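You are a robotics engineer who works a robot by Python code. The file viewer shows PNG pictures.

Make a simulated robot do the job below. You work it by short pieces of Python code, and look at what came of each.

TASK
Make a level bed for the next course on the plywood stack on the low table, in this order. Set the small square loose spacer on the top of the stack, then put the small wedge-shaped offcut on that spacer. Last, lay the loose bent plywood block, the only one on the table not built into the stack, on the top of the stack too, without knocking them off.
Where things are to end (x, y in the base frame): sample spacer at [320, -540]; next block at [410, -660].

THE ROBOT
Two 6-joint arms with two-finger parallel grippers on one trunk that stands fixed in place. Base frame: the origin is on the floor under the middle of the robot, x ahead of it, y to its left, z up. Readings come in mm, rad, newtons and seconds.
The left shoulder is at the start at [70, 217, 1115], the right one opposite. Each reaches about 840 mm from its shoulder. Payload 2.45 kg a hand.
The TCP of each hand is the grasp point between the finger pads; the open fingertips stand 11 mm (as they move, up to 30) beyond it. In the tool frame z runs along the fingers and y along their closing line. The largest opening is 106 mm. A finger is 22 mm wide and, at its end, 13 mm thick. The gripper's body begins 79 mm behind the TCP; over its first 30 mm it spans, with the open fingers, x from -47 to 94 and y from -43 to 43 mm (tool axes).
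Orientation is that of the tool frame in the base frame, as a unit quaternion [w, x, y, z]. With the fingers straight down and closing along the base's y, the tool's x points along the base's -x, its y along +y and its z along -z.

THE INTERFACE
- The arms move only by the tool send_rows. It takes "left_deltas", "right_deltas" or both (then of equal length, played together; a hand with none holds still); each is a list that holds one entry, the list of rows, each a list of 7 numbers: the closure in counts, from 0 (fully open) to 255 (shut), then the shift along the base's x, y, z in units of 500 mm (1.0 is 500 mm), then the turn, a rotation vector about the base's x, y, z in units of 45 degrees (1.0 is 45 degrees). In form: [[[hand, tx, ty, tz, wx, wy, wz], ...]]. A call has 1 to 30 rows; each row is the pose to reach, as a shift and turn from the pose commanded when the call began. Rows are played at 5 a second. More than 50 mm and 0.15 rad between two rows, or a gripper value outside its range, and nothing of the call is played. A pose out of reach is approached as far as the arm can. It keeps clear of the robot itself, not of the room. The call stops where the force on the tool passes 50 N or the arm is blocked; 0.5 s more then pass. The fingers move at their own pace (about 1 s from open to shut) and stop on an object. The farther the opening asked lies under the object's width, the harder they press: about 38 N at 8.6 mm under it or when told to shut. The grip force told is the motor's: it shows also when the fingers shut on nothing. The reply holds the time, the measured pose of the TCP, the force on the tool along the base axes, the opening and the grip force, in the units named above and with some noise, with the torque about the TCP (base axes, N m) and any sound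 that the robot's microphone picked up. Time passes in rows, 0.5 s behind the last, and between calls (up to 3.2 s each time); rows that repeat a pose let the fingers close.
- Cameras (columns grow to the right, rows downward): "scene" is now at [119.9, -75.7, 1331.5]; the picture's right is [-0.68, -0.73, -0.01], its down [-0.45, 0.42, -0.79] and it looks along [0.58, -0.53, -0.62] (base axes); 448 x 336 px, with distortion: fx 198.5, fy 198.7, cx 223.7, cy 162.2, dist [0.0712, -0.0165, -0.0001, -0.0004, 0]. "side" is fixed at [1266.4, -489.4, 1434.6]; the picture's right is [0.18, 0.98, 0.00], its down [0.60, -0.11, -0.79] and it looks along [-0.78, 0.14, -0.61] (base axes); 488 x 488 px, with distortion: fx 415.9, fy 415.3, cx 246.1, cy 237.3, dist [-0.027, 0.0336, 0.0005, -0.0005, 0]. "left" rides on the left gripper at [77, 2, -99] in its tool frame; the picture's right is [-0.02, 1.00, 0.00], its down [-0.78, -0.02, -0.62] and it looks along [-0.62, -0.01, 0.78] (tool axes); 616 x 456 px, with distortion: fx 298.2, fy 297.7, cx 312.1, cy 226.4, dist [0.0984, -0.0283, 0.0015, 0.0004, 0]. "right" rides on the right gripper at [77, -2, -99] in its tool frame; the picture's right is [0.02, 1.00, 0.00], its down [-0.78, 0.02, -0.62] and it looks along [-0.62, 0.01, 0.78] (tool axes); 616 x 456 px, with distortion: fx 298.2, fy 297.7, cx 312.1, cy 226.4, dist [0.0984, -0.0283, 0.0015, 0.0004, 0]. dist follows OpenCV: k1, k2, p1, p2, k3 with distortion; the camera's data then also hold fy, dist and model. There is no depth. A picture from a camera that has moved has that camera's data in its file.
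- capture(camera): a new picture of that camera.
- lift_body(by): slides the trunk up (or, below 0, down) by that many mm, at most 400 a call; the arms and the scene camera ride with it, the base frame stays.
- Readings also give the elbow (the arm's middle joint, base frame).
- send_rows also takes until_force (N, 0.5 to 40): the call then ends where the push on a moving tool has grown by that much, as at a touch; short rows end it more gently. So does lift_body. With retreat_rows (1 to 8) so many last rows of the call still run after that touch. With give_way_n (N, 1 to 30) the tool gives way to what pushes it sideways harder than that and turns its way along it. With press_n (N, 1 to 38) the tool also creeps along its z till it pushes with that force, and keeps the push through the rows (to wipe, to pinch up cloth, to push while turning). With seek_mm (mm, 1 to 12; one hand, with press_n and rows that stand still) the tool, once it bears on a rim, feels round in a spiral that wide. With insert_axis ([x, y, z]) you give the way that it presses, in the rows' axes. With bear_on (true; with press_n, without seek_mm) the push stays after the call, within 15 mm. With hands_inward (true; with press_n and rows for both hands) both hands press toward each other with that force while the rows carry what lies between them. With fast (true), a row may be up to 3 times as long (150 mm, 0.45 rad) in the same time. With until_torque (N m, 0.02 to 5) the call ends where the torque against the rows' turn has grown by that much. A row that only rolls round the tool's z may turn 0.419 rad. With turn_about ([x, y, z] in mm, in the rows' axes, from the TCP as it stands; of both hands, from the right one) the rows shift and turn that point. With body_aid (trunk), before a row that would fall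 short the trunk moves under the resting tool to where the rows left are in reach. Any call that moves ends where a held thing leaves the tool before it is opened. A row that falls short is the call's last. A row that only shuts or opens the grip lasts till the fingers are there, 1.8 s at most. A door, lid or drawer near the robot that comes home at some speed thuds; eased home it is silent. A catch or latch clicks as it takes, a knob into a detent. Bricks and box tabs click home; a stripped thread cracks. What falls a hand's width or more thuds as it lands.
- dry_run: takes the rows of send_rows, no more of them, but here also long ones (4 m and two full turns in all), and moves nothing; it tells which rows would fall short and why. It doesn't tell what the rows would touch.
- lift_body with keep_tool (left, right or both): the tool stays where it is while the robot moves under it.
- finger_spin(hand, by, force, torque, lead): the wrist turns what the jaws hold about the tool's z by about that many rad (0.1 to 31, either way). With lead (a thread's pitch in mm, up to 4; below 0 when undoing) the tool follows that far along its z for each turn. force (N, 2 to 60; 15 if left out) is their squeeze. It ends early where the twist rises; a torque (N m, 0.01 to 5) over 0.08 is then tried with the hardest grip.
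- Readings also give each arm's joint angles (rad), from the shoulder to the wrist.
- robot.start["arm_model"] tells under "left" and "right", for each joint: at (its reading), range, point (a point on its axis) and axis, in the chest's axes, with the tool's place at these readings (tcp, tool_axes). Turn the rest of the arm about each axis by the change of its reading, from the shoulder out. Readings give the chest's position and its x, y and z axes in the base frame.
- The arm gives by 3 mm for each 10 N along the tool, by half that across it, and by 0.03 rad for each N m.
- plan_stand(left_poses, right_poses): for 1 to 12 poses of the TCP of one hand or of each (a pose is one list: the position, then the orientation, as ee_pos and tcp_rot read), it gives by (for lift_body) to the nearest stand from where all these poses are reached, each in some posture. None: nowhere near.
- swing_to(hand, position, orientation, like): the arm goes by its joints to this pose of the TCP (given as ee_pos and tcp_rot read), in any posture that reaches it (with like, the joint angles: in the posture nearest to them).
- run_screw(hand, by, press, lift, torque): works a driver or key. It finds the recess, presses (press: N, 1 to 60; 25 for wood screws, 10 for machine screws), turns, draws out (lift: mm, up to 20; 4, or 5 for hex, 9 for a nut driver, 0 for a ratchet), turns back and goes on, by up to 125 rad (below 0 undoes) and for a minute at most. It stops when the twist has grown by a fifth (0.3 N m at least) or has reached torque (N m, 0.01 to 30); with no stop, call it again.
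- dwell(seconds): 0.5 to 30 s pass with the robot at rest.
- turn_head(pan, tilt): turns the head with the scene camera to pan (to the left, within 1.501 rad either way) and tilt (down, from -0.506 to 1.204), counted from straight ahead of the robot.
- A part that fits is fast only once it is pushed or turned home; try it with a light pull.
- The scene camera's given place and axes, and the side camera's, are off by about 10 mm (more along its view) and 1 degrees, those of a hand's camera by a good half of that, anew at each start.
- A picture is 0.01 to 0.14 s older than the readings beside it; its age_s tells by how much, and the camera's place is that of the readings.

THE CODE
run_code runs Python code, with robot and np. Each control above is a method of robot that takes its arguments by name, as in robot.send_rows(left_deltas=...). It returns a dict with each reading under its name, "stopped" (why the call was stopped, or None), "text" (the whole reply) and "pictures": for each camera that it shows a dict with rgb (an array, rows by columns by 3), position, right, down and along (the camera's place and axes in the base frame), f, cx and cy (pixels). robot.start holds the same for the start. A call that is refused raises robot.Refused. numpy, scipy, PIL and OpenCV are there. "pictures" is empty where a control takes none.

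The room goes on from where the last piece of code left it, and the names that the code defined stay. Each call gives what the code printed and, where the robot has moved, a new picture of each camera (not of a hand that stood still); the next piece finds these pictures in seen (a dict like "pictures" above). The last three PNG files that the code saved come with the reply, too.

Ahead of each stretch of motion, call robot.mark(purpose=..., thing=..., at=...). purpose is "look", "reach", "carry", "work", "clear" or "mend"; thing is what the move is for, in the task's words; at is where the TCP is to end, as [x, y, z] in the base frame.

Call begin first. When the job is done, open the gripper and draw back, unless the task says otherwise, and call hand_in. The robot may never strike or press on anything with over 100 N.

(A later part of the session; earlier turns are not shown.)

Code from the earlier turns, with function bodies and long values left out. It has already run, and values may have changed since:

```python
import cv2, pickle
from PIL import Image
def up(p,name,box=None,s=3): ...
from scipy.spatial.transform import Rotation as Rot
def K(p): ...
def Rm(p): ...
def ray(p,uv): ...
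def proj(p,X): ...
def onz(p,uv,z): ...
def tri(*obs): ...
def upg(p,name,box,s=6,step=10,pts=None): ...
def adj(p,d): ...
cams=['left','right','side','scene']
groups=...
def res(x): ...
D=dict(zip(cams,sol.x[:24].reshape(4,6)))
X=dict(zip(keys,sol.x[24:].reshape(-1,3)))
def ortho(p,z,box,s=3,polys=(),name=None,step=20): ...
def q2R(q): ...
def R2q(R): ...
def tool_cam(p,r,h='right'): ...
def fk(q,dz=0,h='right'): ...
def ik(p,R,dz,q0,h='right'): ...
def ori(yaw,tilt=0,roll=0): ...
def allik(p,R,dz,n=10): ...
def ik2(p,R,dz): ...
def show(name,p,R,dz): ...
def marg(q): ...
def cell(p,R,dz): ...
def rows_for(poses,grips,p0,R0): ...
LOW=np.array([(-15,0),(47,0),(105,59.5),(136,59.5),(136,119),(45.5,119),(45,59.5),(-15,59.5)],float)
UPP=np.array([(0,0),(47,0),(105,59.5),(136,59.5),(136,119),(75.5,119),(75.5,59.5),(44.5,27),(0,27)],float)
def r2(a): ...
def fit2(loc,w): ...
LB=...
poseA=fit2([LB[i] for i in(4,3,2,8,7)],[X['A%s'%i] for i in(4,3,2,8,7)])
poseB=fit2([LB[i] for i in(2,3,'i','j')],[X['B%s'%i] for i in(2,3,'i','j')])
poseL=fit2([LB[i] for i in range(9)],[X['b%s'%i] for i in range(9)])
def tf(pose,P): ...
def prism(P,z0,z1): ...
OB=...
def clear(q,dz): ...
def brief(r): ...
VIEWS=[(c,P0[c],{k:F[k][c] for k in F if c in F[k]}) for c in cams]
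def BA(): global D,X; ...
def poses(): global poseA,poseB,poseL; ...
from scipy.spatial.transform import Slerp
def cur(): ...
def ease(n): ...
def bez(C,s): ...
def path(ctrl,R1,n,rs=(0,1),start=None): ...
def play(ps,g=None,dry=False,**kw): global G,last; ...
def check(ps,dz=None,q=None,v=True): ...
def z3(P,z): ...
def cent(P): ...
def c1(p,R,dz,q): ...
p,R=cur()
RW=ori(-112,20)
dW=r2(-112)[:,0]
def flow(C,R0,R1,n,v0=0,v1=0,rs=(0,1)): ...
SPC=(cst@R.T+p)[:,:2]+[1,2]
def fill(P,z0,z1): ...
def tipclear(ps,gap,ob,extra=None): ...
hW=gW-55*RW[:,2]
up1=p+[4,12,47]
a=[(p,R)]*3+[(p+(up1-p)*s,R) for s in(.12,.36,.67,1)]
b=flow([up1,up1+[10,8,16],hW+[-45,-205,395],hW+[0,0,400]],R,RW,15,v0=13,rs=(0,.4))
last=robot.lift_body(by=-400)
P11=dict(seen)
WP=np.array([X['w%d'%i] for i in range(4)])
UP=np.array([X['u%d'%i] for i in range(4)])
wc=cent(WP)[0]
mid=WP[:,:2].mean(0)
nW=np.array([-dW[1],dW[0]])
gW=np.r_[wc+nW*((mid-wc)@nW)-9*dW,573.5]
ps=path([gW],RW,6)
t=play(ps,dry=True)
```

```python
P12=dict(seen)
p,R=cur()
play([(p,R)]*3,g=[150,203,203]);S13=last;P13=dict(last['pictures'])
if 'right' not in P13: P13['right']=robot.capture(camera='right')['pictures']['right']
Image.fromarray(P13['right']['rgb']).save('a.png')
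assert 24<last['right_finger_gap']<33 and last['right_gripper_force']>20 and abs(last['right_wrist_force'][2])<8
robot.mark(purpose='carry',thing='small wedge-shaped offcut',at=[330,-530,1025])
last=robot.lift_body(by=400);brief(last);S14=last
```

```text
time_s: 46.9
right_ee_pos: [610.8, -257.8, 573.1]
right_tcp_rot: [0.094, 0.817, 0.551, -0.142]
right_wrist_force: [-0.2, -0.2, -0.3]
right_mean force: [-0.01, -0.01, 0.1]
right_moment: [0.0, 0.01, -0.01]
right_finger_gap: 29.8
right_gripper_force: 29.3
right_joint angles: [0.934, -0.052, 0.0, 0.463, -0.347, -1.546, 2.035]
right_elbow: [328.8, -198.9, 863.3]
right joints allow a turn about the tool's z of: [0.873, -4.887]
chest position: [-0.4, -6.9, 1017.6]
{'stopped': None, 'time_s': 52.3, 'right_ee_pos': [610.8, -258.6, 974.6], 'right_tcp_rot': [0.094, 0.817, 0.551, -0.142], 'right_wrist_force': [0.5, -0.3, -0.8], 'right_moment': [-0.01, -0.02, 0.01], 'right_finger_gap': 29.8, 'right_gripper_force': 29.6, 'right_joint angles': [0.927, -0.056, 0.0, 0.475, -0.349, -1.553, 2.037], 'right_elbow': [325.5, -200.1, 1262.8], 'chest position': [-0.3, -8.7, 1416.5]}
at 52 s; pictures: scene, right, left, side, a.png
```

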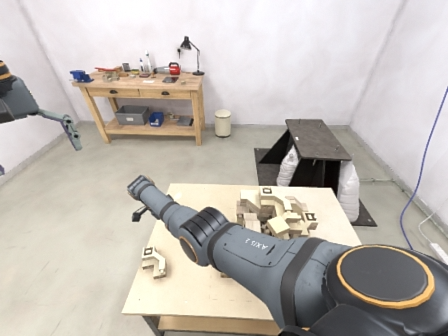

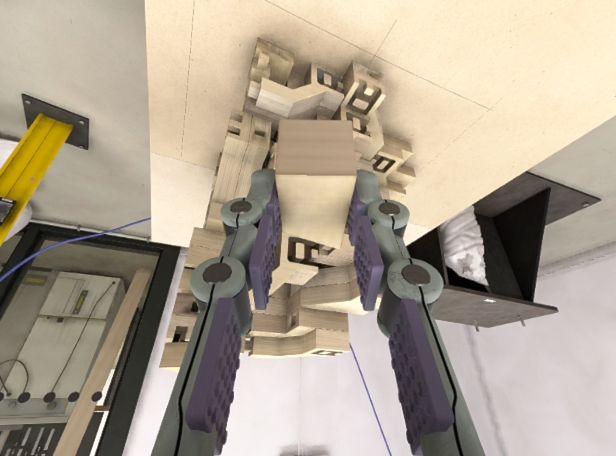

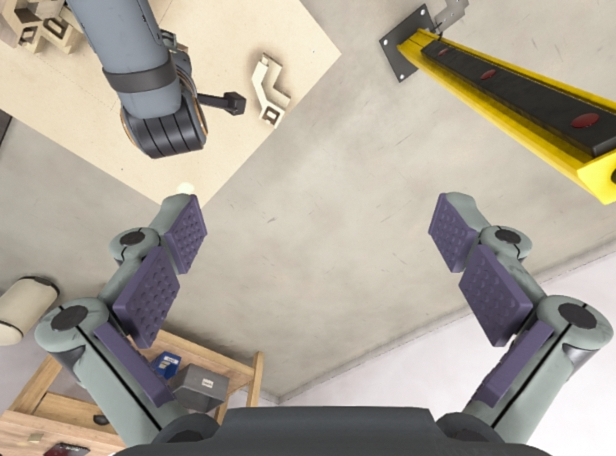

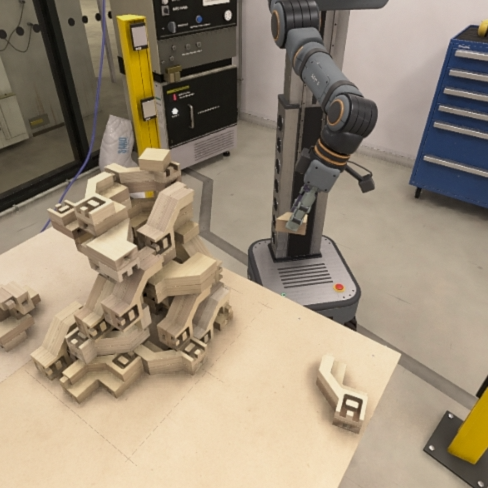

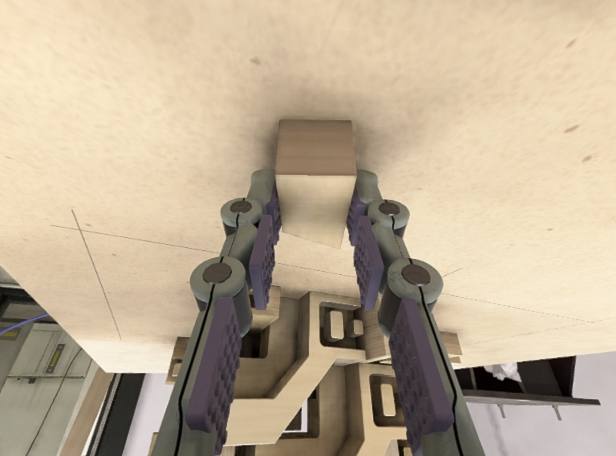

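```python
P14=dict(seen)
R13=q2R(S13['right_tcp_rot']);p13=np.array([610.7,-257.3,574.3])
wt=(np.r_[WP,WP-[0,0,29]]-p13)@R13;wct=(np.r_[wc,539]-p13)@R13
OB[:,2]+=0;OB2=np.r_[OB+[0,0,4],fill(UP[:,:2],958,988)]
def Rz(a): return Rot.from_euler('z',a,degrees=True).as_matrix()
p,R=cur()
for yaw in(-135,-142,-150):
    RP=Rz(yaw+112)@R13;pl=np.array([323,-534,988.])-RP@wct
    ps=path([p+[-30,-120,60],pl+[70,25,45],pl+[0,0,20]],RP,17,rs=(.2,.97))
    dd=r2(yaw)[:,0]
    ex=[(pl,RP),(pl+np.r_[-14*dd,45],RP)]
    print(yaw,pl);check(ps+ex);print(tipclear(ps,30,OB2,wt));print(play(ps+ex,dry=True))
```

```text
-135 [ 327.432 -528.037 1023.3  ]
err 8.5 margin 0.00 clear 146 step 0.19 q2max 1.42 [-0.32  1.42  0.    1.82  1.18 -1.6   2.63]
[218, 216, 213, 195, 171, 144, 117, 93, 78, 78, 61, 37, 28, 26, 24, 21, 20]
right hand would fall short: row 10, 11 (row 10: joint 5 at its end (1 is at the shoulder); short by 24.0 mm and 0.035 rad; another posture of the arm reaches the last pose; with body_aid the robot looks for a place from which the rows are in reach)
-142 [ 328.125 -528.621 1023.3  ]
err 11.5 margin 0.00 clear 146 step 0.18 q2max 1.31 [-0.22  1.3   0.    1.77  1.11 -1.72  2.67]
[218, 216, 213, 195, 171, 144, 116, 92, 78, 78, 59, 38, 28, 26, 24, 21, 20]
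right hand would fall short: row 10, 11, 12, 13, 14 (row 10: joint 5 at its end (1 is at the shoulder); short by 36.0 mm and 0.052 rad; another posture of the arm reaches the last pose; with body_aid the robot looks for a place from which the rows are in reach)
-150 [ 328.824 -529.387 1023.3  ]
err 14.9 margin 0.00 clear 146 step 0.19 q2max 1.24 [-0.15  1.23  0.    1.72  1.09 -1.79  2.75]
[218, 216, 213, 195, 171, 143, 115, 91, 77, 79, 56, 36, 28, 26, 24, 21, 20]
right hand would fall short: row 9, 10, 11, 12, 13, 14, 15, 16 (row 9: joint 5 at its end (1 is at the shoulder); short by 10.0 mm and 0.017 rad; another posture of the arm reaches the last pose; with body_aid the robot looks for a place from which the rows are in reach)
at 52 s; pictures: scene, side
```

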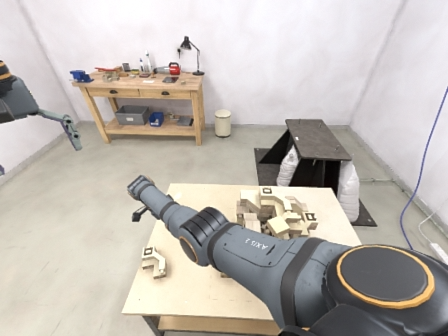

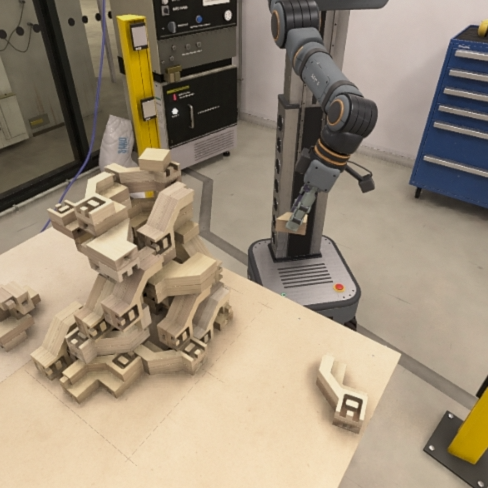

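```python
last=robot.lift_body(by=46);brief(last)
p,R=cur();yaw=-128
RP=Rz(yaw+112)@R13;pl=np.array([323,-534,988.])-RP@wct
ps=path([p+[-40,-120,35],pl+[70,25,40],pl+[0,0,20]],RP,16,rs=(.4,.97))
dd=r2(yaw)[:,0];ex=[(pl,RP),(pl+np.r_[-14*dd,45],RP)]
print(yaw,pl);check(ps+ex);tc_=tipclear(ps,30,OB2,wt);print(tc_);t=play(ps+ex,dry=True);print(t)
assert 'every row' in t and min(tc_)>=18
play(ps);S15=last
```

```text
{'stopped': None, 'time_s': 53.6, 'right_ee_pos': [611.3, -258.6, 1018.5], 'right_tcp_rot': [0.094, 0.817, 0.551, -0.14], 'right_wrist_force': [-0.1, -0.3, 0.3], 'right_moment': [0.03, 0.0, 0.01], 'right_finger_gap': 29.8, 'right_gripper_force': 30.3, 'right_joint angles': [0.929, -0.056, 0.0, 0.471, -0.349, -1.552, 2.037], 'right_elbow': [326.9, -199.9, 1307.8], 'chest position': [0.3, -8.4, 1462.3]}
-128 [ 326.672 -527.541 1023.3  ]
err 0.0 margin 0.09 clear 146 step 0.15 q2max 1.17 [-0.27  1.17  0.    1.79  0.91 -1.66  2.45]
[245, 234, 217, 195, 170, 142, 116, 94, 85, 71, 43, 29, 26, 23, 21, 20]
every row is in reach
time_s: 57.8
right_ee_pos: [325.7, -527.0, 1044.8]
right_tcp_rot: [0.073, 0.886, 0.43, -0.156]
right_wrist_force: [0.2, 0.3, 0.3]
right_moment: [0.01, -0.02, 0.01]
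right_finger_gap: 29.8
right_gripper_force: 29.7
right_joint angles: [-0.302, 1.145, 0.0, 1.752, 0.866, -1.614, 2.429]
right_elbow: [60.2, -490.1, 1337.2]
right joints allow a turn about the tool's z of: [0.524, -5.411]
chest position: [-0.2, -10.2, 1462.5]
at 58 s; pictures: scene, right, left, side
```

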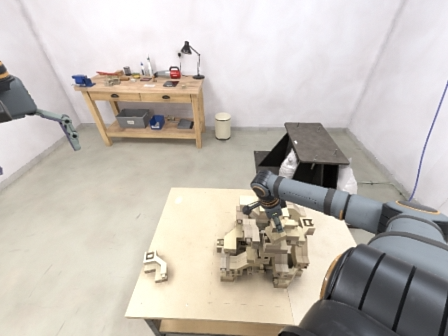

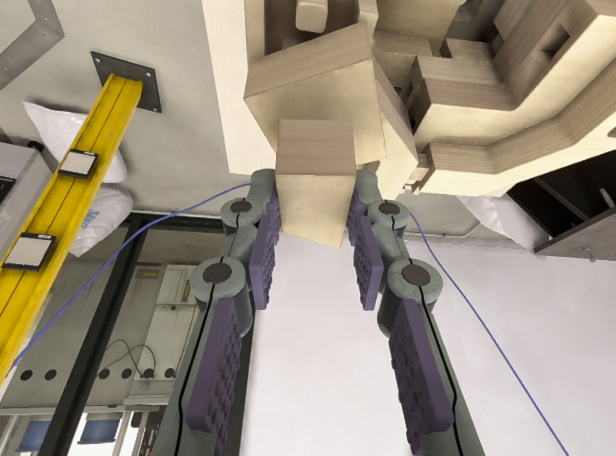

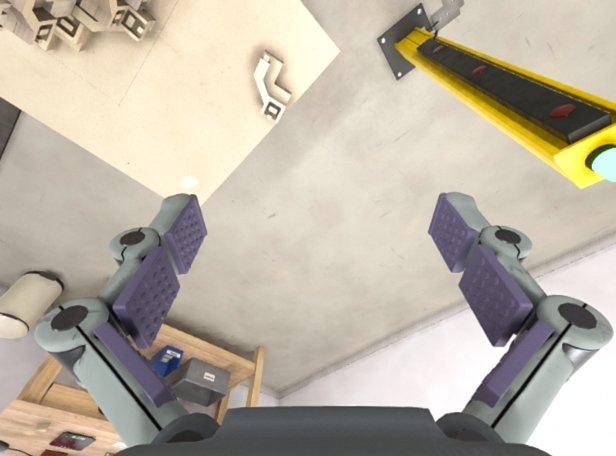

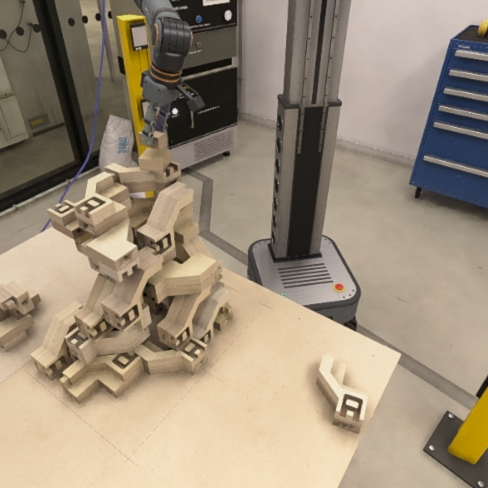

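```python
P15=dict(seen);q=adj(P15['right'],D['right'])
e=np.array([onz(q,uv,988.2) for uv in[(244,98),(372,58),(385,159)]])-UP[:3];print(e);assert np.abs(e).max()<5
p,R=cur()
ps=[(np.r_[p[:2]+(pl[:2]-p[:2])*min(1,(i+1)/3),z],RP) for i,z in enumerate([1040,1035,1031,1028,1026,1024.5,1023,1021.5,1020,1018.5,1017,1015.5])]
play(ps,until_force=2.5);S16=last
```

```text
[[ 1.653 -3.566 -0.101]
 [ 0.545 -3.843  0.1  ]
 [-1.46  -4.52  -0.064]]
time_s: 60.1
right_ee_pos: [326.1, -526.9, 1023.5]
right_tcp_rot: [0.073, 0.886, 0.43, -0.156]
right_wrist_force: [-1.0, 0.2, 1.2]
right_moment: [-0.01, 0.01, 0.02]
right_finger_gap: 29.8
right_gripper_force: 29.8
right_joint angles: [-0.253, 1.025, 0.0, 1.698, 0.75, -1.637, 2.365]
right_elbow: [59.1, -468.3, 1307.1]
right joints allow a turn about the tool's z of: [0.524, -5.236]
chest position: [-0.3, -10.1, 1462.4]
stopped in row 9 (right hand): the force on the tool changed by as much as was asked; the commanded pose now lies on the row's line, as far along as the tool got
at 60 s; pictures: scene, right, side
```

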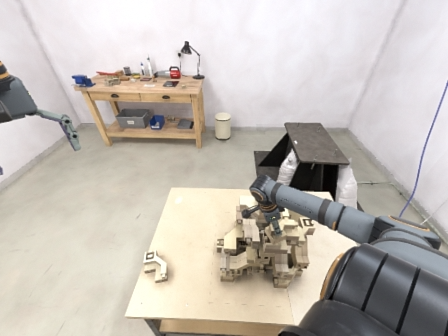

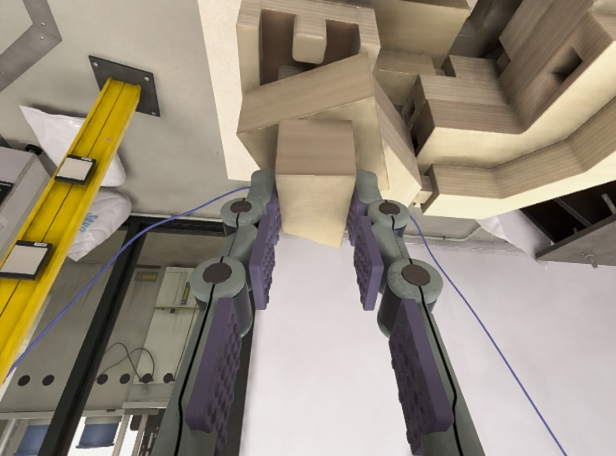

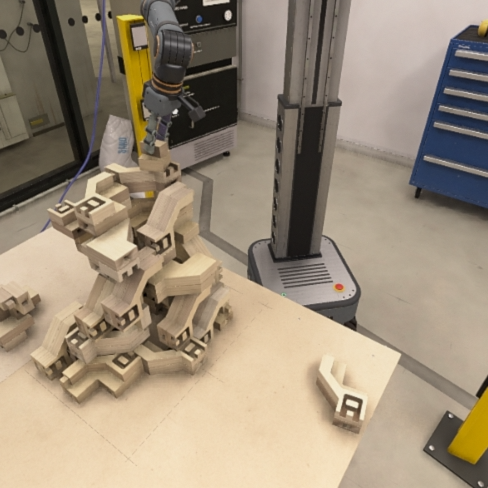

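```python
P16=dict(seen)
cl_,al=cent(LOW);cu,au=cent(UPP)
com=(cl_*al*30+cu*au*30-np.array([110,89.3])*(1500*14)+np.array([-6,13])*12*15*15)/(al*30+au*30-1500*14+2700);print('com',com,'vol',(al+au)*30/1000)
ud=r2(45.9)[:,0];c0=np.array([68.,36.2]);print('com along/across',(com-c0)@ud,(com-c0)@r2(45.9)[:,1],[(np.array(LB[i])-c0)@r2(45.9) for i in(2,3,8,7)])
def mask(Ps):
    m=np.zeros((500,500),np.uint8)
    for P in Ps: cv2.fillPoly(m,[np.round(P-[150,-900]).astype(np.int32)],1)
    return m
sup=mask([tf(poseA,UPP),tf(poseB,UPP)]);supB=mask([tf(poseB,UPP)])
def smargin(yawb,c,s=sup):
    pose=(yawb,np.array(c)-r2(yawb)@com);m=mask([tf(pose,LOW)])&s;P=np.argwhere(m)[:,::-1].astype('f4')+np.float32([150,-900])
    dsp=np.linalg.norm(np.array(prism(tf(pose,LOW),0,1))[:,None,:2]-np.array(prism(UP[:,:2],0,1))[None,:,:2],axis=2).min()
    return round(cv2.pointPolygonTest(cv2.convexHull(P),tuple(map(float,c)),True),1),int(m.sum()),round(dsp)
print('B com',tf(poseB,com),'bbox',tf(poseB,[60,59.5]))
qn=np.array(last['right_joint angles'])
for yb in range(-180,1,15):
    pose=(yb,np.array([411,-662])-r2(yb)@com);g=tf(pose,c0);yaw=yb+45.9;q=qn.copy();q[6]=.3-np.radians(yaw)
    print(yb,round(yaw),smargin(yb,(411,-662)),smargin(yb,(411,-662),supB)[0],*[c1(np.r_[g-5*r2(yaw)[:,0],z],ori(yaw,t),dz,q) for t in(30,35) for dz in(300,345) for z in(1022,1070)])
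gB=tf(poseL,c0);yB=poseL[0]+45.9;print(gB,yB)
for t in(30,35,40): print(t,*[c1(np.r_[gB-5*r2(yB)[:,0],602],ori(yB,t),dz,[.9,0,0,.6,0,-1,-.3]) for dz in(-53,-75,-100,-125)])
```

```text
com [66.337 60.117] vol 509.57625
com along/across 16.018540827622772 17.838431735733877 [array([-22.961,  10.474]), array([21.952, 10.829]), array([-40.61 , -10.111]), array([ 42.481, -10.356])]
B com [ 424.111 -659.841] bbox [ 419.234 -655.747]
-180 -134 (19.4, 3142, 84) 19.4 0.73/0.24  0.79/0.12  0.67/0.38  0.74/0.23  0.68/0.23  0.74/0.11  0.63/0.38  0.69/0.22 
-165 -119 (12.4, 2098, 76) 12.4 0.81/0.30  0.90/0.20  0.74/0.41  0.82/0.29  0.76/0.28  0.84/0.17  0.69/0.40  0.77/0.27 
-150 -104 (9.9, 1545, 62) 9.9 0.93/0.43  1.06/0.35  0.83/0.52  0.94/0.42  0.88/0.40  1.00/0.32  0.78/0.50  0.89/0.40 
-135 -89 (0.1, 1768, 52) 0.1 1.11/0.63  1.36/0.66  0.95/0.68  1.12/0.63  1.06/0.60  1.30/0.60  0.91/0.66  1.08/0.60 
-120 -74 (2.3, 2050, 44) 2.3 1.43/0.66  x20        1.11/0.87  1.49/0.61  1.39/0.66  x19        1.08/0.85  1.44/0.63 
-105 -59 (8.5, 2392, 29) 8.5 x17        x41        1.30/0.65  x19        x19        x44        1.30/0.61  x20       
-90 -44 (23.5, 3082, 12) 23.5 x30        x55        x2         x32        x35        x62        x4         x37       
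-75 -29 (28.4, 4232, 23) 27.0 x34        x60        x5         x36        x40        x69        x8         x42       
-60 -14 (29.0, 5375, 31) 26.5 x26        x51        1.46/0.43  x28        x32        x59        x1         x33       
-45 1 (32.9, 5675, 34) 27.5 x10        x33        1.26/0.76  x11        x13        x37        1.28/0.66  x15       
-30 16 (29.6, 5192, 50) 29.6 1.31/0.80  x9         1.12/0.73  1.32/0.78  1.31/0.62  x11        1.11/0.70  1.33/0.59 
-15 31 (26.0, 4233, 70) 26.0 1.11/0.53  1.25/0.72  x5         1.12/0.55  1.09/0.42  1.24/0.67  x10        1.10/0.45 
0 46 (18.1, 3019, 57) 18.1 x16        x5         x29        x15        x23        x11        x36        x22       
[ 756.206 -184.772] 13.963769075220906
30 x14        x6         -0.01/0.36 -0.01/0.39
35 x5         -0.01/0.38 -0.01/0.39 -0.01/0.39
40 -0.00/0.31 -0.00/0.40 -0.00/0.40 -0.00/0.40
at 60 s; pictures: none, as the robot has not moved
```

```python
p,R=cur()
WN=wt[:4]@R.T+p;OB3=np.r_[OB2,fill(WN[:,:2],988,1018)]
TB=32;RB=ori(yB,TB);dB=r2(yB)[:,0];gBp=np.r_[gB+[1,-1]-8.5*dB,604.5]
up1=p+np.r_[-16*dd,38]
a=[(p,R)]*3+[(p+(up1-p)*s,R) for s in(.12,.36,.67,1)]
n=22
b=flow([up1,up1+[14,12,25],gBp+[-120,-190,470],gBp+[0,0,450]],R,RB,n,v0=13)
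w=np.minimum(1,np.minimum((np.arange(n)+.3)/4,(n-np.arange(n)-.5)/3));w=np.cumsum(w)/w.sum();sl=Slerp([0,1],Rot.from_matrix([R,RB]))
b=[(pp,sl(min(1,e)).as_matrix()) for (pp,_),e in zip(b,w)]
check(a+b);tc_=tipclear(a+b,64,OB3);print(tc_);t=play(a+b,dry=True);assert 'every row' in t,t
assert min(tc_[6:])>=18
robot.mark(purpose='clear',thing='small wedge-shaped offcut',at=b[-1][0].round().tolist())
play(a+b,g=[165,125]+[100]*(len(a+b)-2));S17=last
```

```text
err 0.0 margin 0.10 clear 146 step 0.17 q2max 1.11 [ 0.89 -0.01  0.    0.58  0.15 -0.94 -0.29]
[9, 9, 9, 13, 16, 18, 24, 29, 35, 43, 56, 73, 94, 119, 129, 143, 162, 185, 210, 237, 265, 292, 318, 325, 331, 334, 337, 340, 341]
time_s: 68.3
right_ee_pos: [751.0, -188.5, 1054.9]
right_tcp_rot: [0.271, -0.117, 0.955, 0.037]
right_wrist_force: [0.3, -0.7, 0.2]
right_moment: [0.01, 0.01, 0.01]
right_finger_gap: 64.4
right_gripper_force: 0.0
right_joint angles: [0.908, -0.012, 0.0, 0.562, 0.147, -0.934, -0.293]
right_elbow: [325.5, -216.2, 1303.9]
right joints allow a turn about the tool's z of: [3.316, -2.618]
chest position: [0.3, -8.7, 1461.7]
at 68 s; pictures: scene, right, side
```

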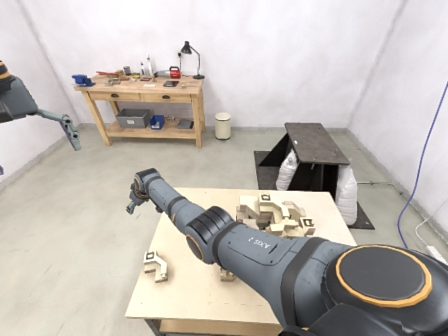

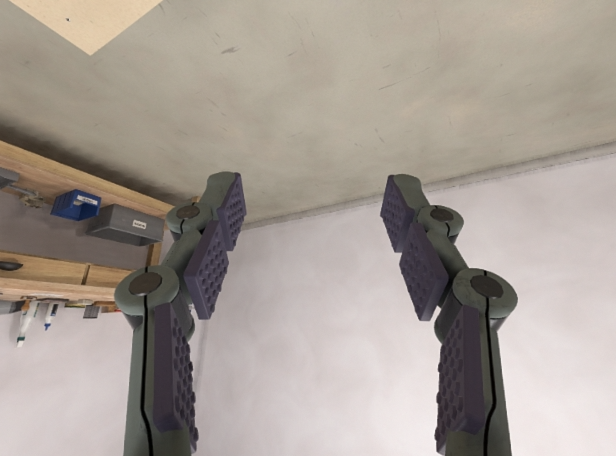

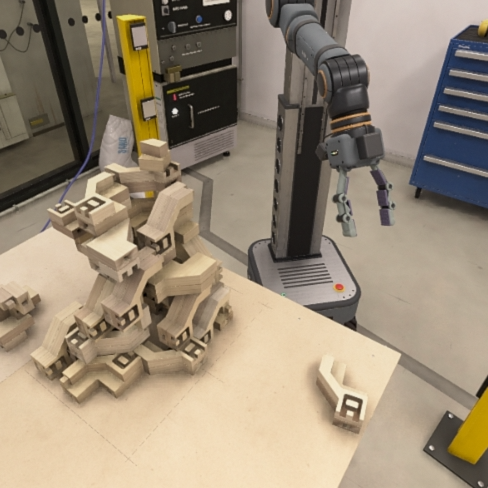

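```python
robot.mark(purpose='reach',thing='loose bent plywood block',at=gBp.round().tolist())
last=robot.lift_body(by=-400);brief(last);S18=last
P18={c:robot.capture(camera=c)['pictures'][c] for c in cams}
bp=np.array([X['b%d'%i] for i in range(9)])
upg(adj(P18['right'],D['right']),'a.png',(180,0,540,260),3.6,step=20,pts=bp)
```

```text
{'stopped': None, 'time_s': 73.7, 'right_ee_pos': [750.1, -187.8, 654.9], 'right_tcp_rot': [0.271, -0.117, 0.955, 0.037], 'right_wrist_force': [0.7, -0.4, 0.8], 'right_moment': [0.03, -0.01, -0.03], 'right_finger_gap': 64.4, 'right_gripper_force': 0.2, 'right_joint angles': [0.904, -0.009, 0.0, 0.564, 0.15, -0.934, -0.297], 'right_elbow': [320.1, -216.8, 903.5], 'chest position': [-0.4, -6.4, 1063.9]}
at 74 s; pictures: scene, right, left, side, a.png
```

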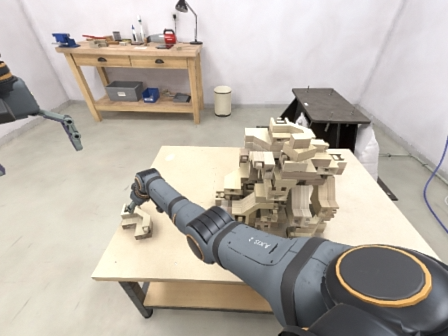

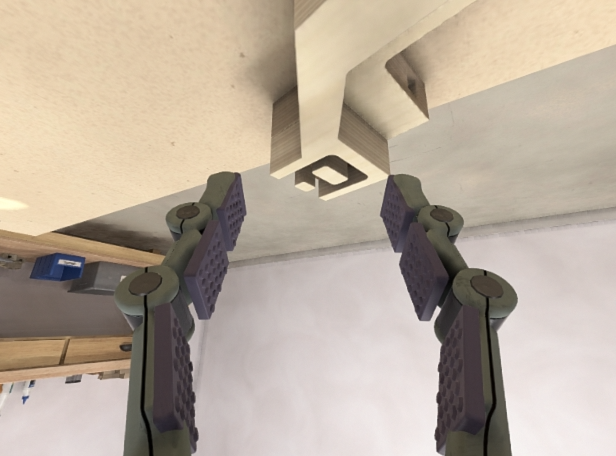

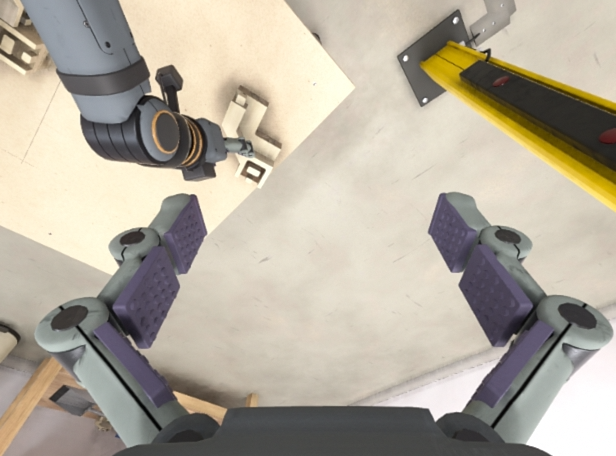

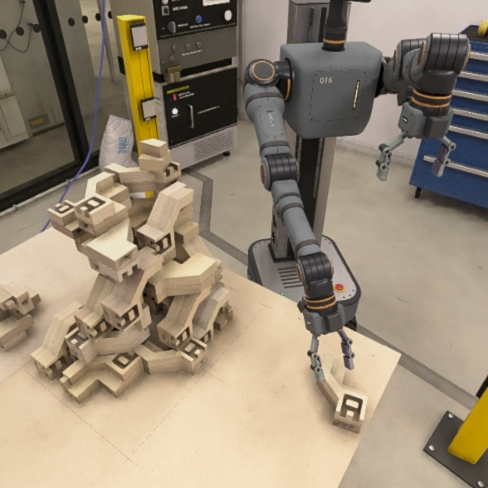

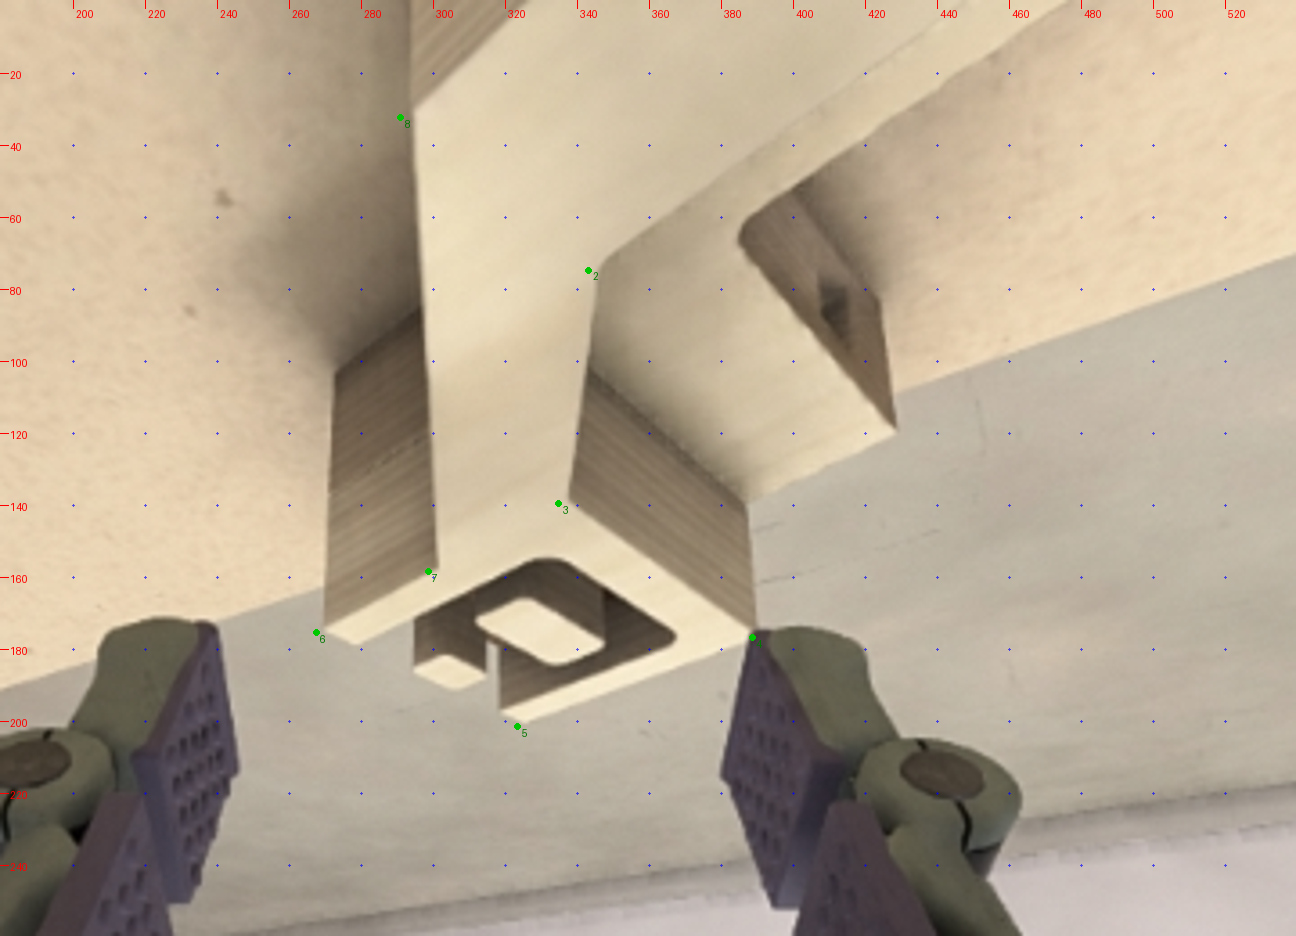

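```python
last=robot.lift_body(by=-51);brief(last);S19=last
P19={c:robot.capture(camera=c)['pictures'][c] for c in('right','side')}
upg(adj(P19['right'],D['right']),'a.png',(160,60,560,330),3.2,step=20,pts=bp)
```

```text
{'stopped': None, 'time_s': 75.0, 'right_ee_pos': [749.9, -187.6, 604.8], 'right_tcp_rot': [0.271, -0.117, 0.955, 0.037], 'right_wrist_force': [0.0, -0.2, 0.2], 'right_moment': [0.02, 0.02, -0.03], 'right_finger_gap': 64.4, 'right_gripper_force': 0.1, 'right_joint angles': [0.901, -0.009, 0.0, 0.574, 0.15, -0.941, -0.295], 'right_elbow': [323.1, -213.5, 851.1], 'chest position': [-0.2, -6.6, 1011.1]}
at 75 s; pictures: scene, right, left, side, a.png
```

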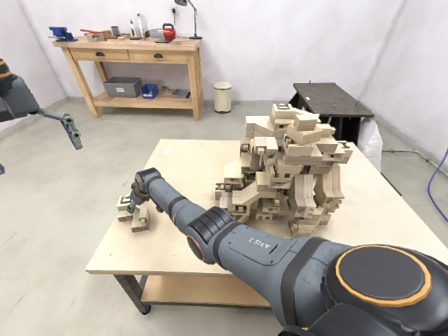

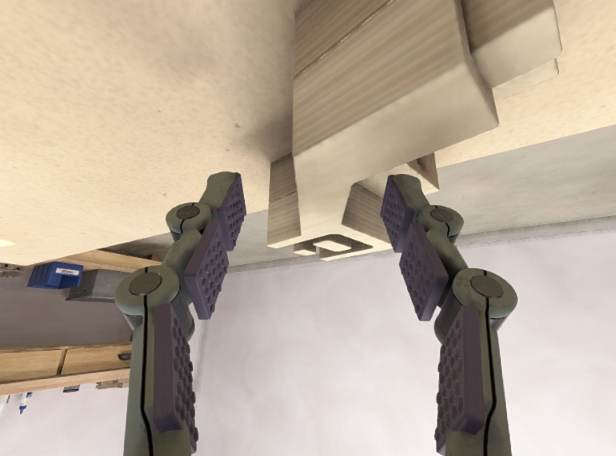

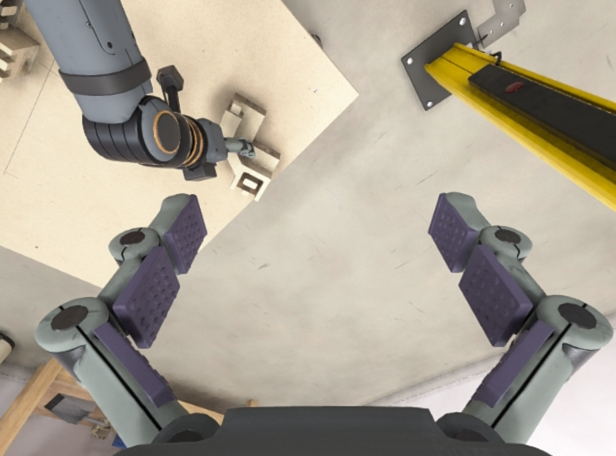

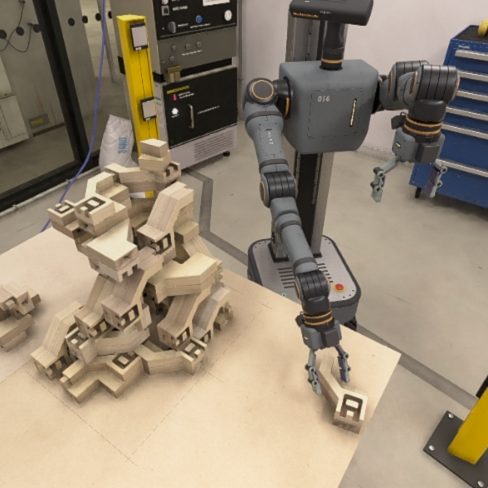

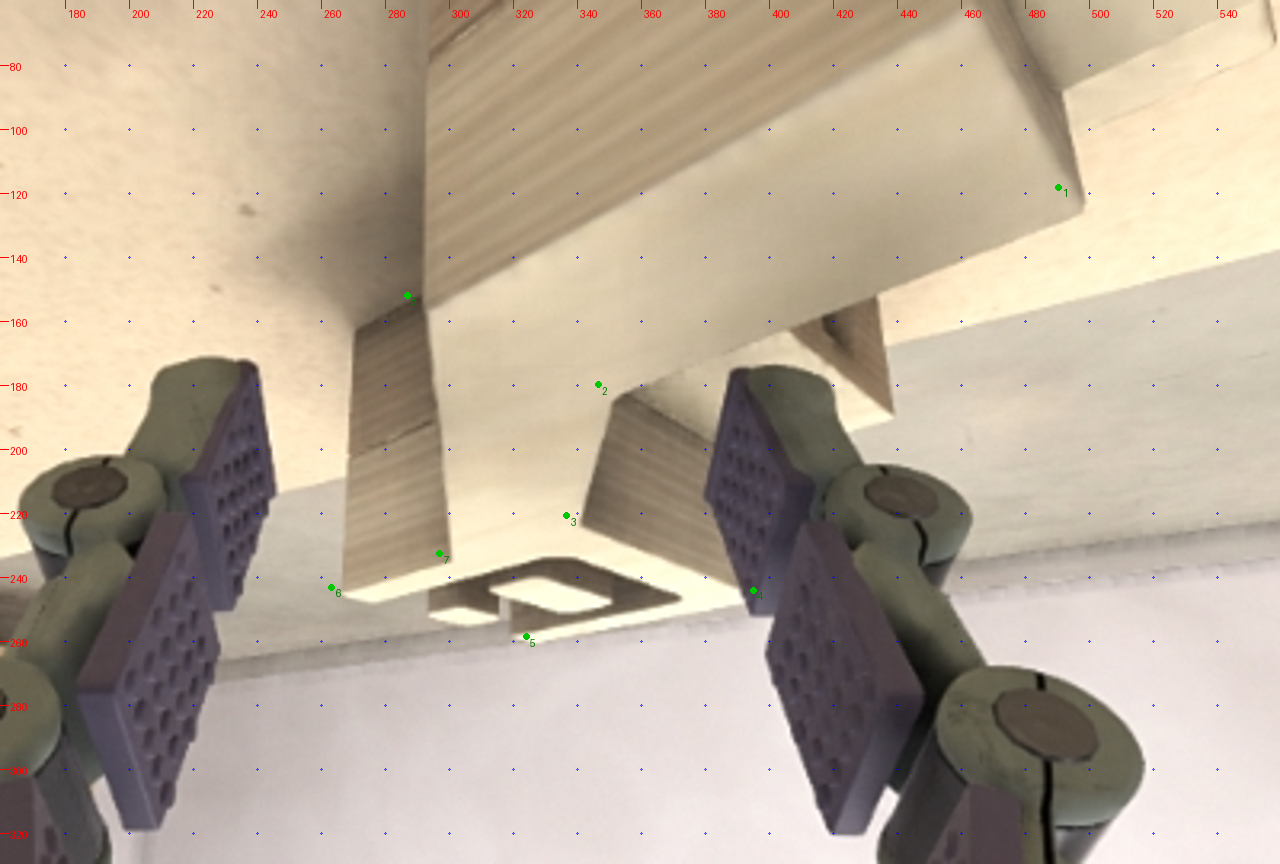

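```python
p,R=cur();p1=p+3.2*R[:,1]+np.r_[-1.5*dB,-.5]
play([(p+(p1-p)*s,R) for s in(.5,1,1,1,1)],g=[125,155,185,232,232]);S20=last
```

```text
time_s: 76.9
right_ee_pos: [748.0, -186.0, 603.4]
right_tcp_rot: [0.272, -0.117, 0.954, 0.038]
right_wrist_force: [0.0, 0.6, -0.1]
right_mean force: [0.02, 0.33, 0.09]
right_moment: [-0.05, 0.02, 0.07]
right_finger_gap: 20.7
right_gripper_force: 38.3
right_joint angles: [0.88, -0.012, 0.0, 0.609, 0.148, -0.953, -0.291]
right_elbow: [317.7, -212.1, 842.6]
right joints allow a turn about the tool's z of: [3.316, -2.618]
chest position: [0.0, -6.6, 1011.1]
at 77 s; pictures: scene, right, side
```

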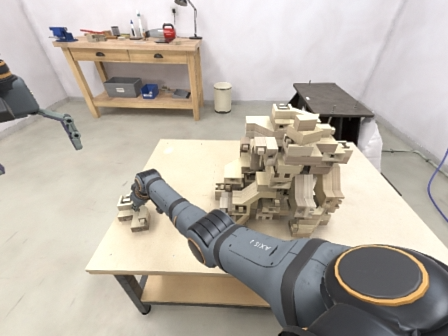

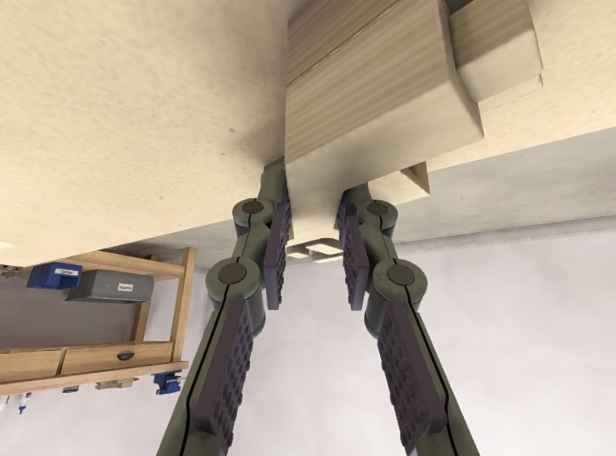

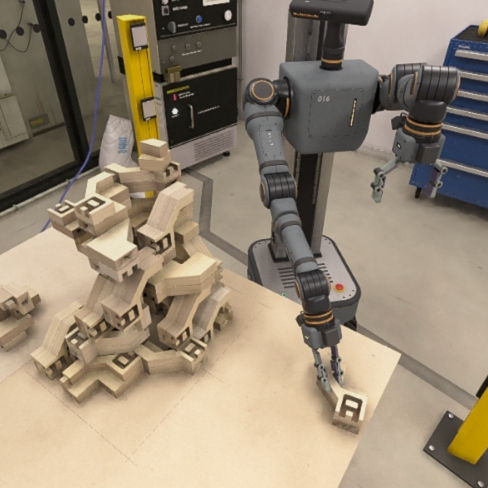

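```python
P20=dict(seen)
robot.mark(purpose='carry',thing='loose bent plywood block',at=[394,-686,1023])
last=robot.lift_body(by=50);brief(last);S21=last
P21={c:robot.capture(camera=c)['pictures'][c] for c in('right',)}
up(np.concatenate([P20['right']['rgb'][:300,240:570],P21['right']['rgb'][:300,240:570]],1),'a.png',s=2.2)
```

```text
{'stopped': None, 'time_s': 78.2, 'right_ee_pos': [747.7, -184.2, 651.9], 'right_tcp_rot': [0.271, -0.116, 0.955, 0.038], 'right_wrist_force': [0.2, -0.7, -2.5], 'right_moment': [-0.1, 0.1, -0.01], 'right_finger_gap': 20.7, 'right_gripper_force': 37.8, 'right_joint angles': [0.878, -0.014, 0.0, 0.611, 0.145, -0.955, -0.29], 'right_elbow': [319.3, -213.9, 894.0], 'chest position': [0.6, -7.8, 1060.9]}
at 78 s; pictures: scene, right, left, side, a.png
```

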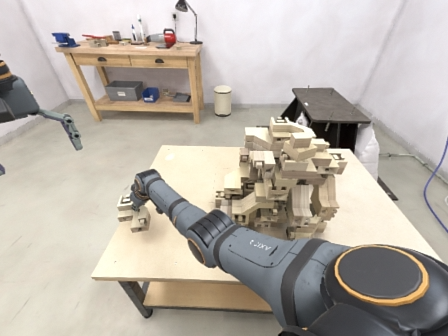

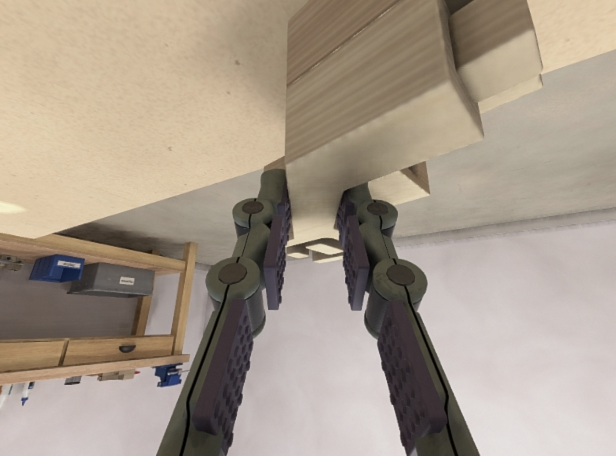

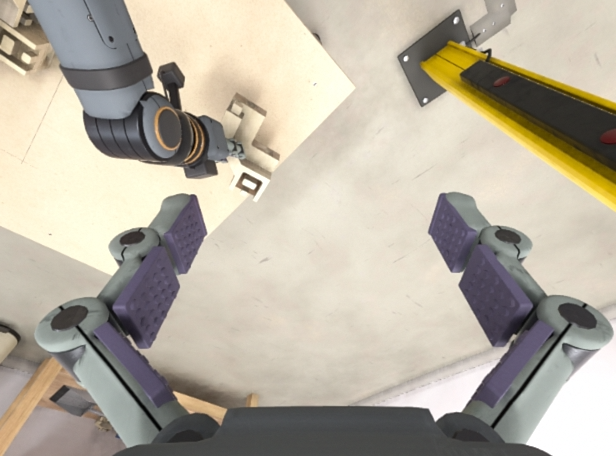

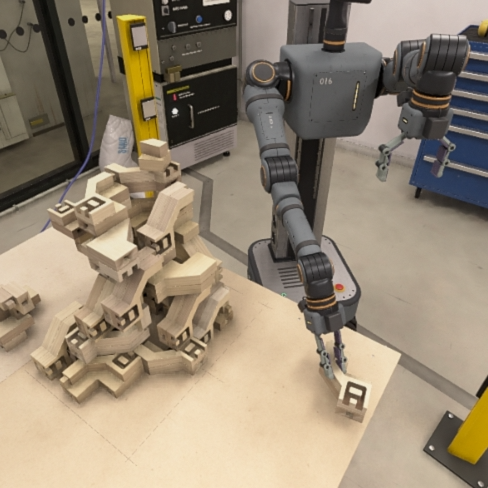

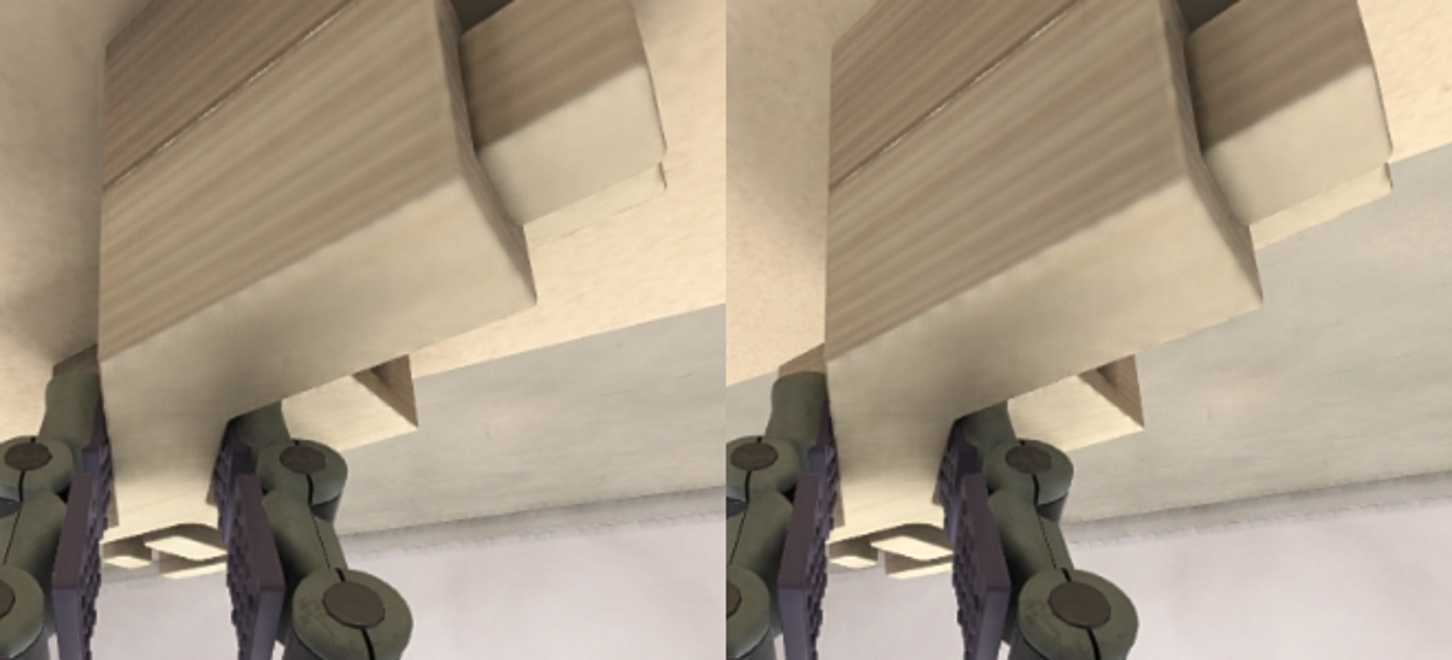

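```python
last=robot.lift_body(by=400);brief(last);S22=last
R20=q2R(S20['right_tcp_rot']);p20=np.array([747.8,-185.2,603.4])
pL=(poseL[0],poseL[1]+[0,1.3])
bt=(np.array(fill(tf(pL,LOW),538.5,568)+prism(tf(pL,UPP),568,598))-p20)@R20
lowt=(z3(tf(pL,LOW),538.5)-p20)@R20;uppt=(z3(tf(pL,UPP),598)-p20)@R20
bct=(np.r_[tf(pL,[63,60]),538.5]-p20)@R20
p,R=cur()
for yb in(-32,-28,-24):
    RP=Rz(yb-poseL[0])@R20;pl=np.array([411,-660,958.3])-RP@bct
    ps=path([p+[-40,-220,15],pl+[150,60,45],pl+[0,0,24]],RP,22)
    dd=r2(yb+45.9)[:,0];ex=[(pl,RP),(pl+np.r_[-20*dd,45],RP)]
    print(yb,pl,smargin(yb,np.array([411,-660])+r2(yb)@(com-[63,60])));check(ps+ex);print(tipclear(ps,21,OB3,bt));print(tipclear(ps,21,OB3[len(OB):],bt));print(play(ps+ex,dry=True))
```

```text
{'stopped': None, 'time_s': 83.3, 'right_ee_pos': [748.4, -185.9, 1051.8], 'right_tcp_rot': [0.271, -0.116, 0.955, 0.037], 'right_wrist_force': [-0.7, 0.7, -3.1], 'right_moment': [-0.07, 0.03, -0.01], 'right_finger_gap': 20.7, 'right_gripper_force': 37.9, 'right_joint angles': [0.881, -0.017, 0.0, 0.602, 0.14, -0.949, -0.286], 'right_elbow': [318.4, -210.3, 1296.1], 'chest position': [1.2, -9.3, 1461.5]}
-32 [ 394.22  -684.552 1023.2  ] (31.0, 5384, 47)
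err 0.0 margin 0.20 clear 139 step 0.75 q2max 1.51 [-0.71  1.51  0.    1.    2.66 -0.76 -1.43]
[338, 330, 317, 300, 278, 254, 229, 205, 181, 146, 115, 92, 84, 69, 42, 36, 33, 31, 29, 27, 25, 25]
[400, 392, 378, 359, 337, 311, 284, 255, 226, 199, 170, 145, 126, 113, 95, 78, 67, 55, 45, 44, 45, 46]
every row is in reach
-28 [ 395.974 -685.662 1023.2  ] (29.5, 5134, 51)
err 0.0 margin 0.39 clear 139 step 0.45 q2max 1.35 [-0.4   1.35  0.    0.91  2.27 -0.93 -1.37]
[338, 330, 317, 299, 278, 254, 229, 205, 179, 145, 115, 93, 85, 67, 41, 35, 33, 31, 29, 27, 25, 25]
[400, 392, 378, 359, 337, 311, 283, 255, 227, 200, 171, 146, 130, 115, 98, 82, 69, 55, 47, 47, 50, 51]
every row is in reach
-24 [ 397.8   -686.648 1023.2  ] (27.6, 4909, 56)
err 0.0 margin 0.39 clear 139 step 0.35 q2max 1.26 [-0.2   1.26  0.    0.81  2.08 -1.06 -1.42]
[338, 330, 317, 299, 277, 253, 228, 205, 178, 144, 114, 94, 86, 66, 41, 35, 33, 31, 29, 27, 25, 25]
[400, 392, 377, 359, 336, 311, 283, 255, 227, 200, 172, 149, 134, 118, 100, 85, 70, 56, 50, 51, 55, 56]
every row is in reach
at 83 s; pictures: scene, right, left, side
```

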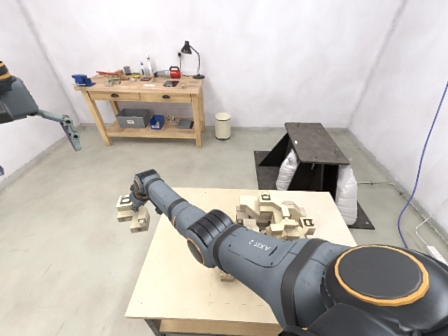

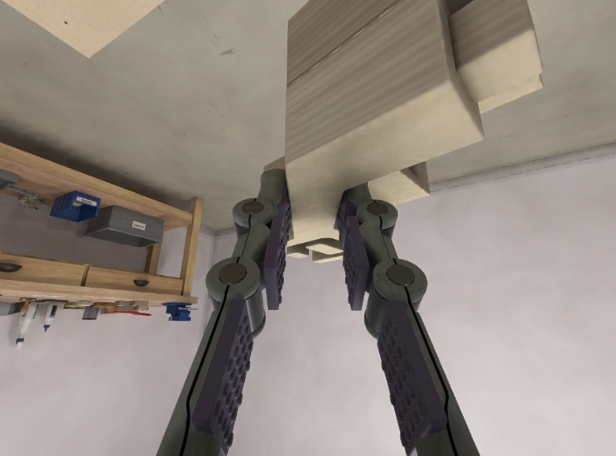

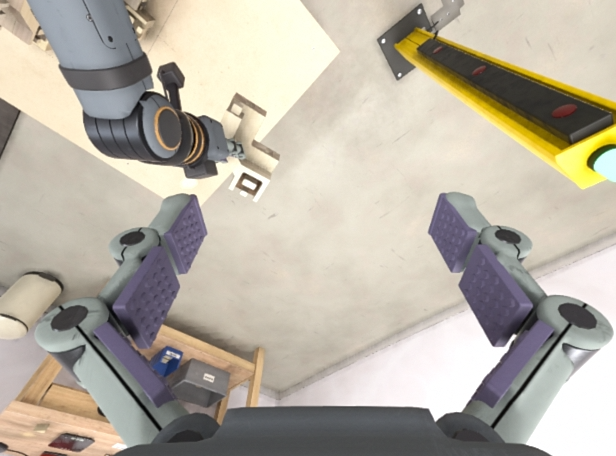

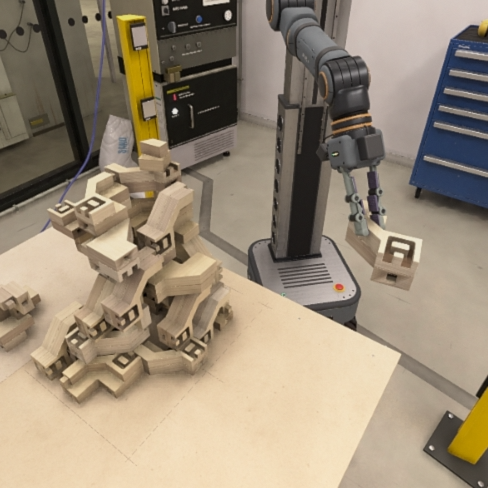

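```python
P22=dict(seen)
yb=-24;RP=Rz(yb-poseL[0])@R20;pl=np.array([411,-660,958.3])-RP@bct
ps=path([p+[-45,-220,20],pl+[150,45,48],pl+[0,0,24]],RP,24)
check(ps);print(tipclear(ps,21,OB3,bt));print(tipclear(ps,21,OB3[len(OB):],bt));t=play(ps,dry=True);assert 'every row' in t,t
play(ps);S23=last
P23={c:robot.capture(camera=c)['pictures'][c] for c in('right','side','scene')}
p,R=cur()
upg(adj(P23['side'],D['side']),'a.png',(50,110,190,240),8,pts=np.r_[lowt,uppt]@R.T+p)
```

```text
err 0.0 margin 0.39 clear 163 step 0.10 q2max 1.14 [ 0.02  1.14  0.    0.72  1.84 -1.12 -1.41]
[339, 332, 320, 305, 287, 266, 243, 221, 200, 173, 142, 116, 98, 91, 74, 48, 38, 36, 34, 31, 29, 27, 25, 25]
[401, 393, 381, 365, 346, 323, 299, 274, 248, 223, 199, 173, 152, 139, 125, 110, 94, 81, 67, 55, 52, 53, 55, 56]
time_s: 88.7
right_ee_pos: [399.3, -688.1, 1047.7]
right_tcp_rot: [0.269, -0.183, 0.944, 0.057]
right_wrist_force: [-0.2, 0.3, -3.4]
right_moment: [-0.06, 0.06, -0.01]
right_finger_gap: 20.7
right_gripper_force: 37.4
right_joint angles: [-0.019, 1.161, 0.0, 0.754, 1.869, -1.098, -1.388]
right_elbow: [96.9, -490.9, 1341.5]
right joints allow a turn about the tool's z of: [4.363, -1.571]
chest position: [-1.2, -11.6, 1461.2]
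at 89 s; pictures: scene, right, side, a.png
```

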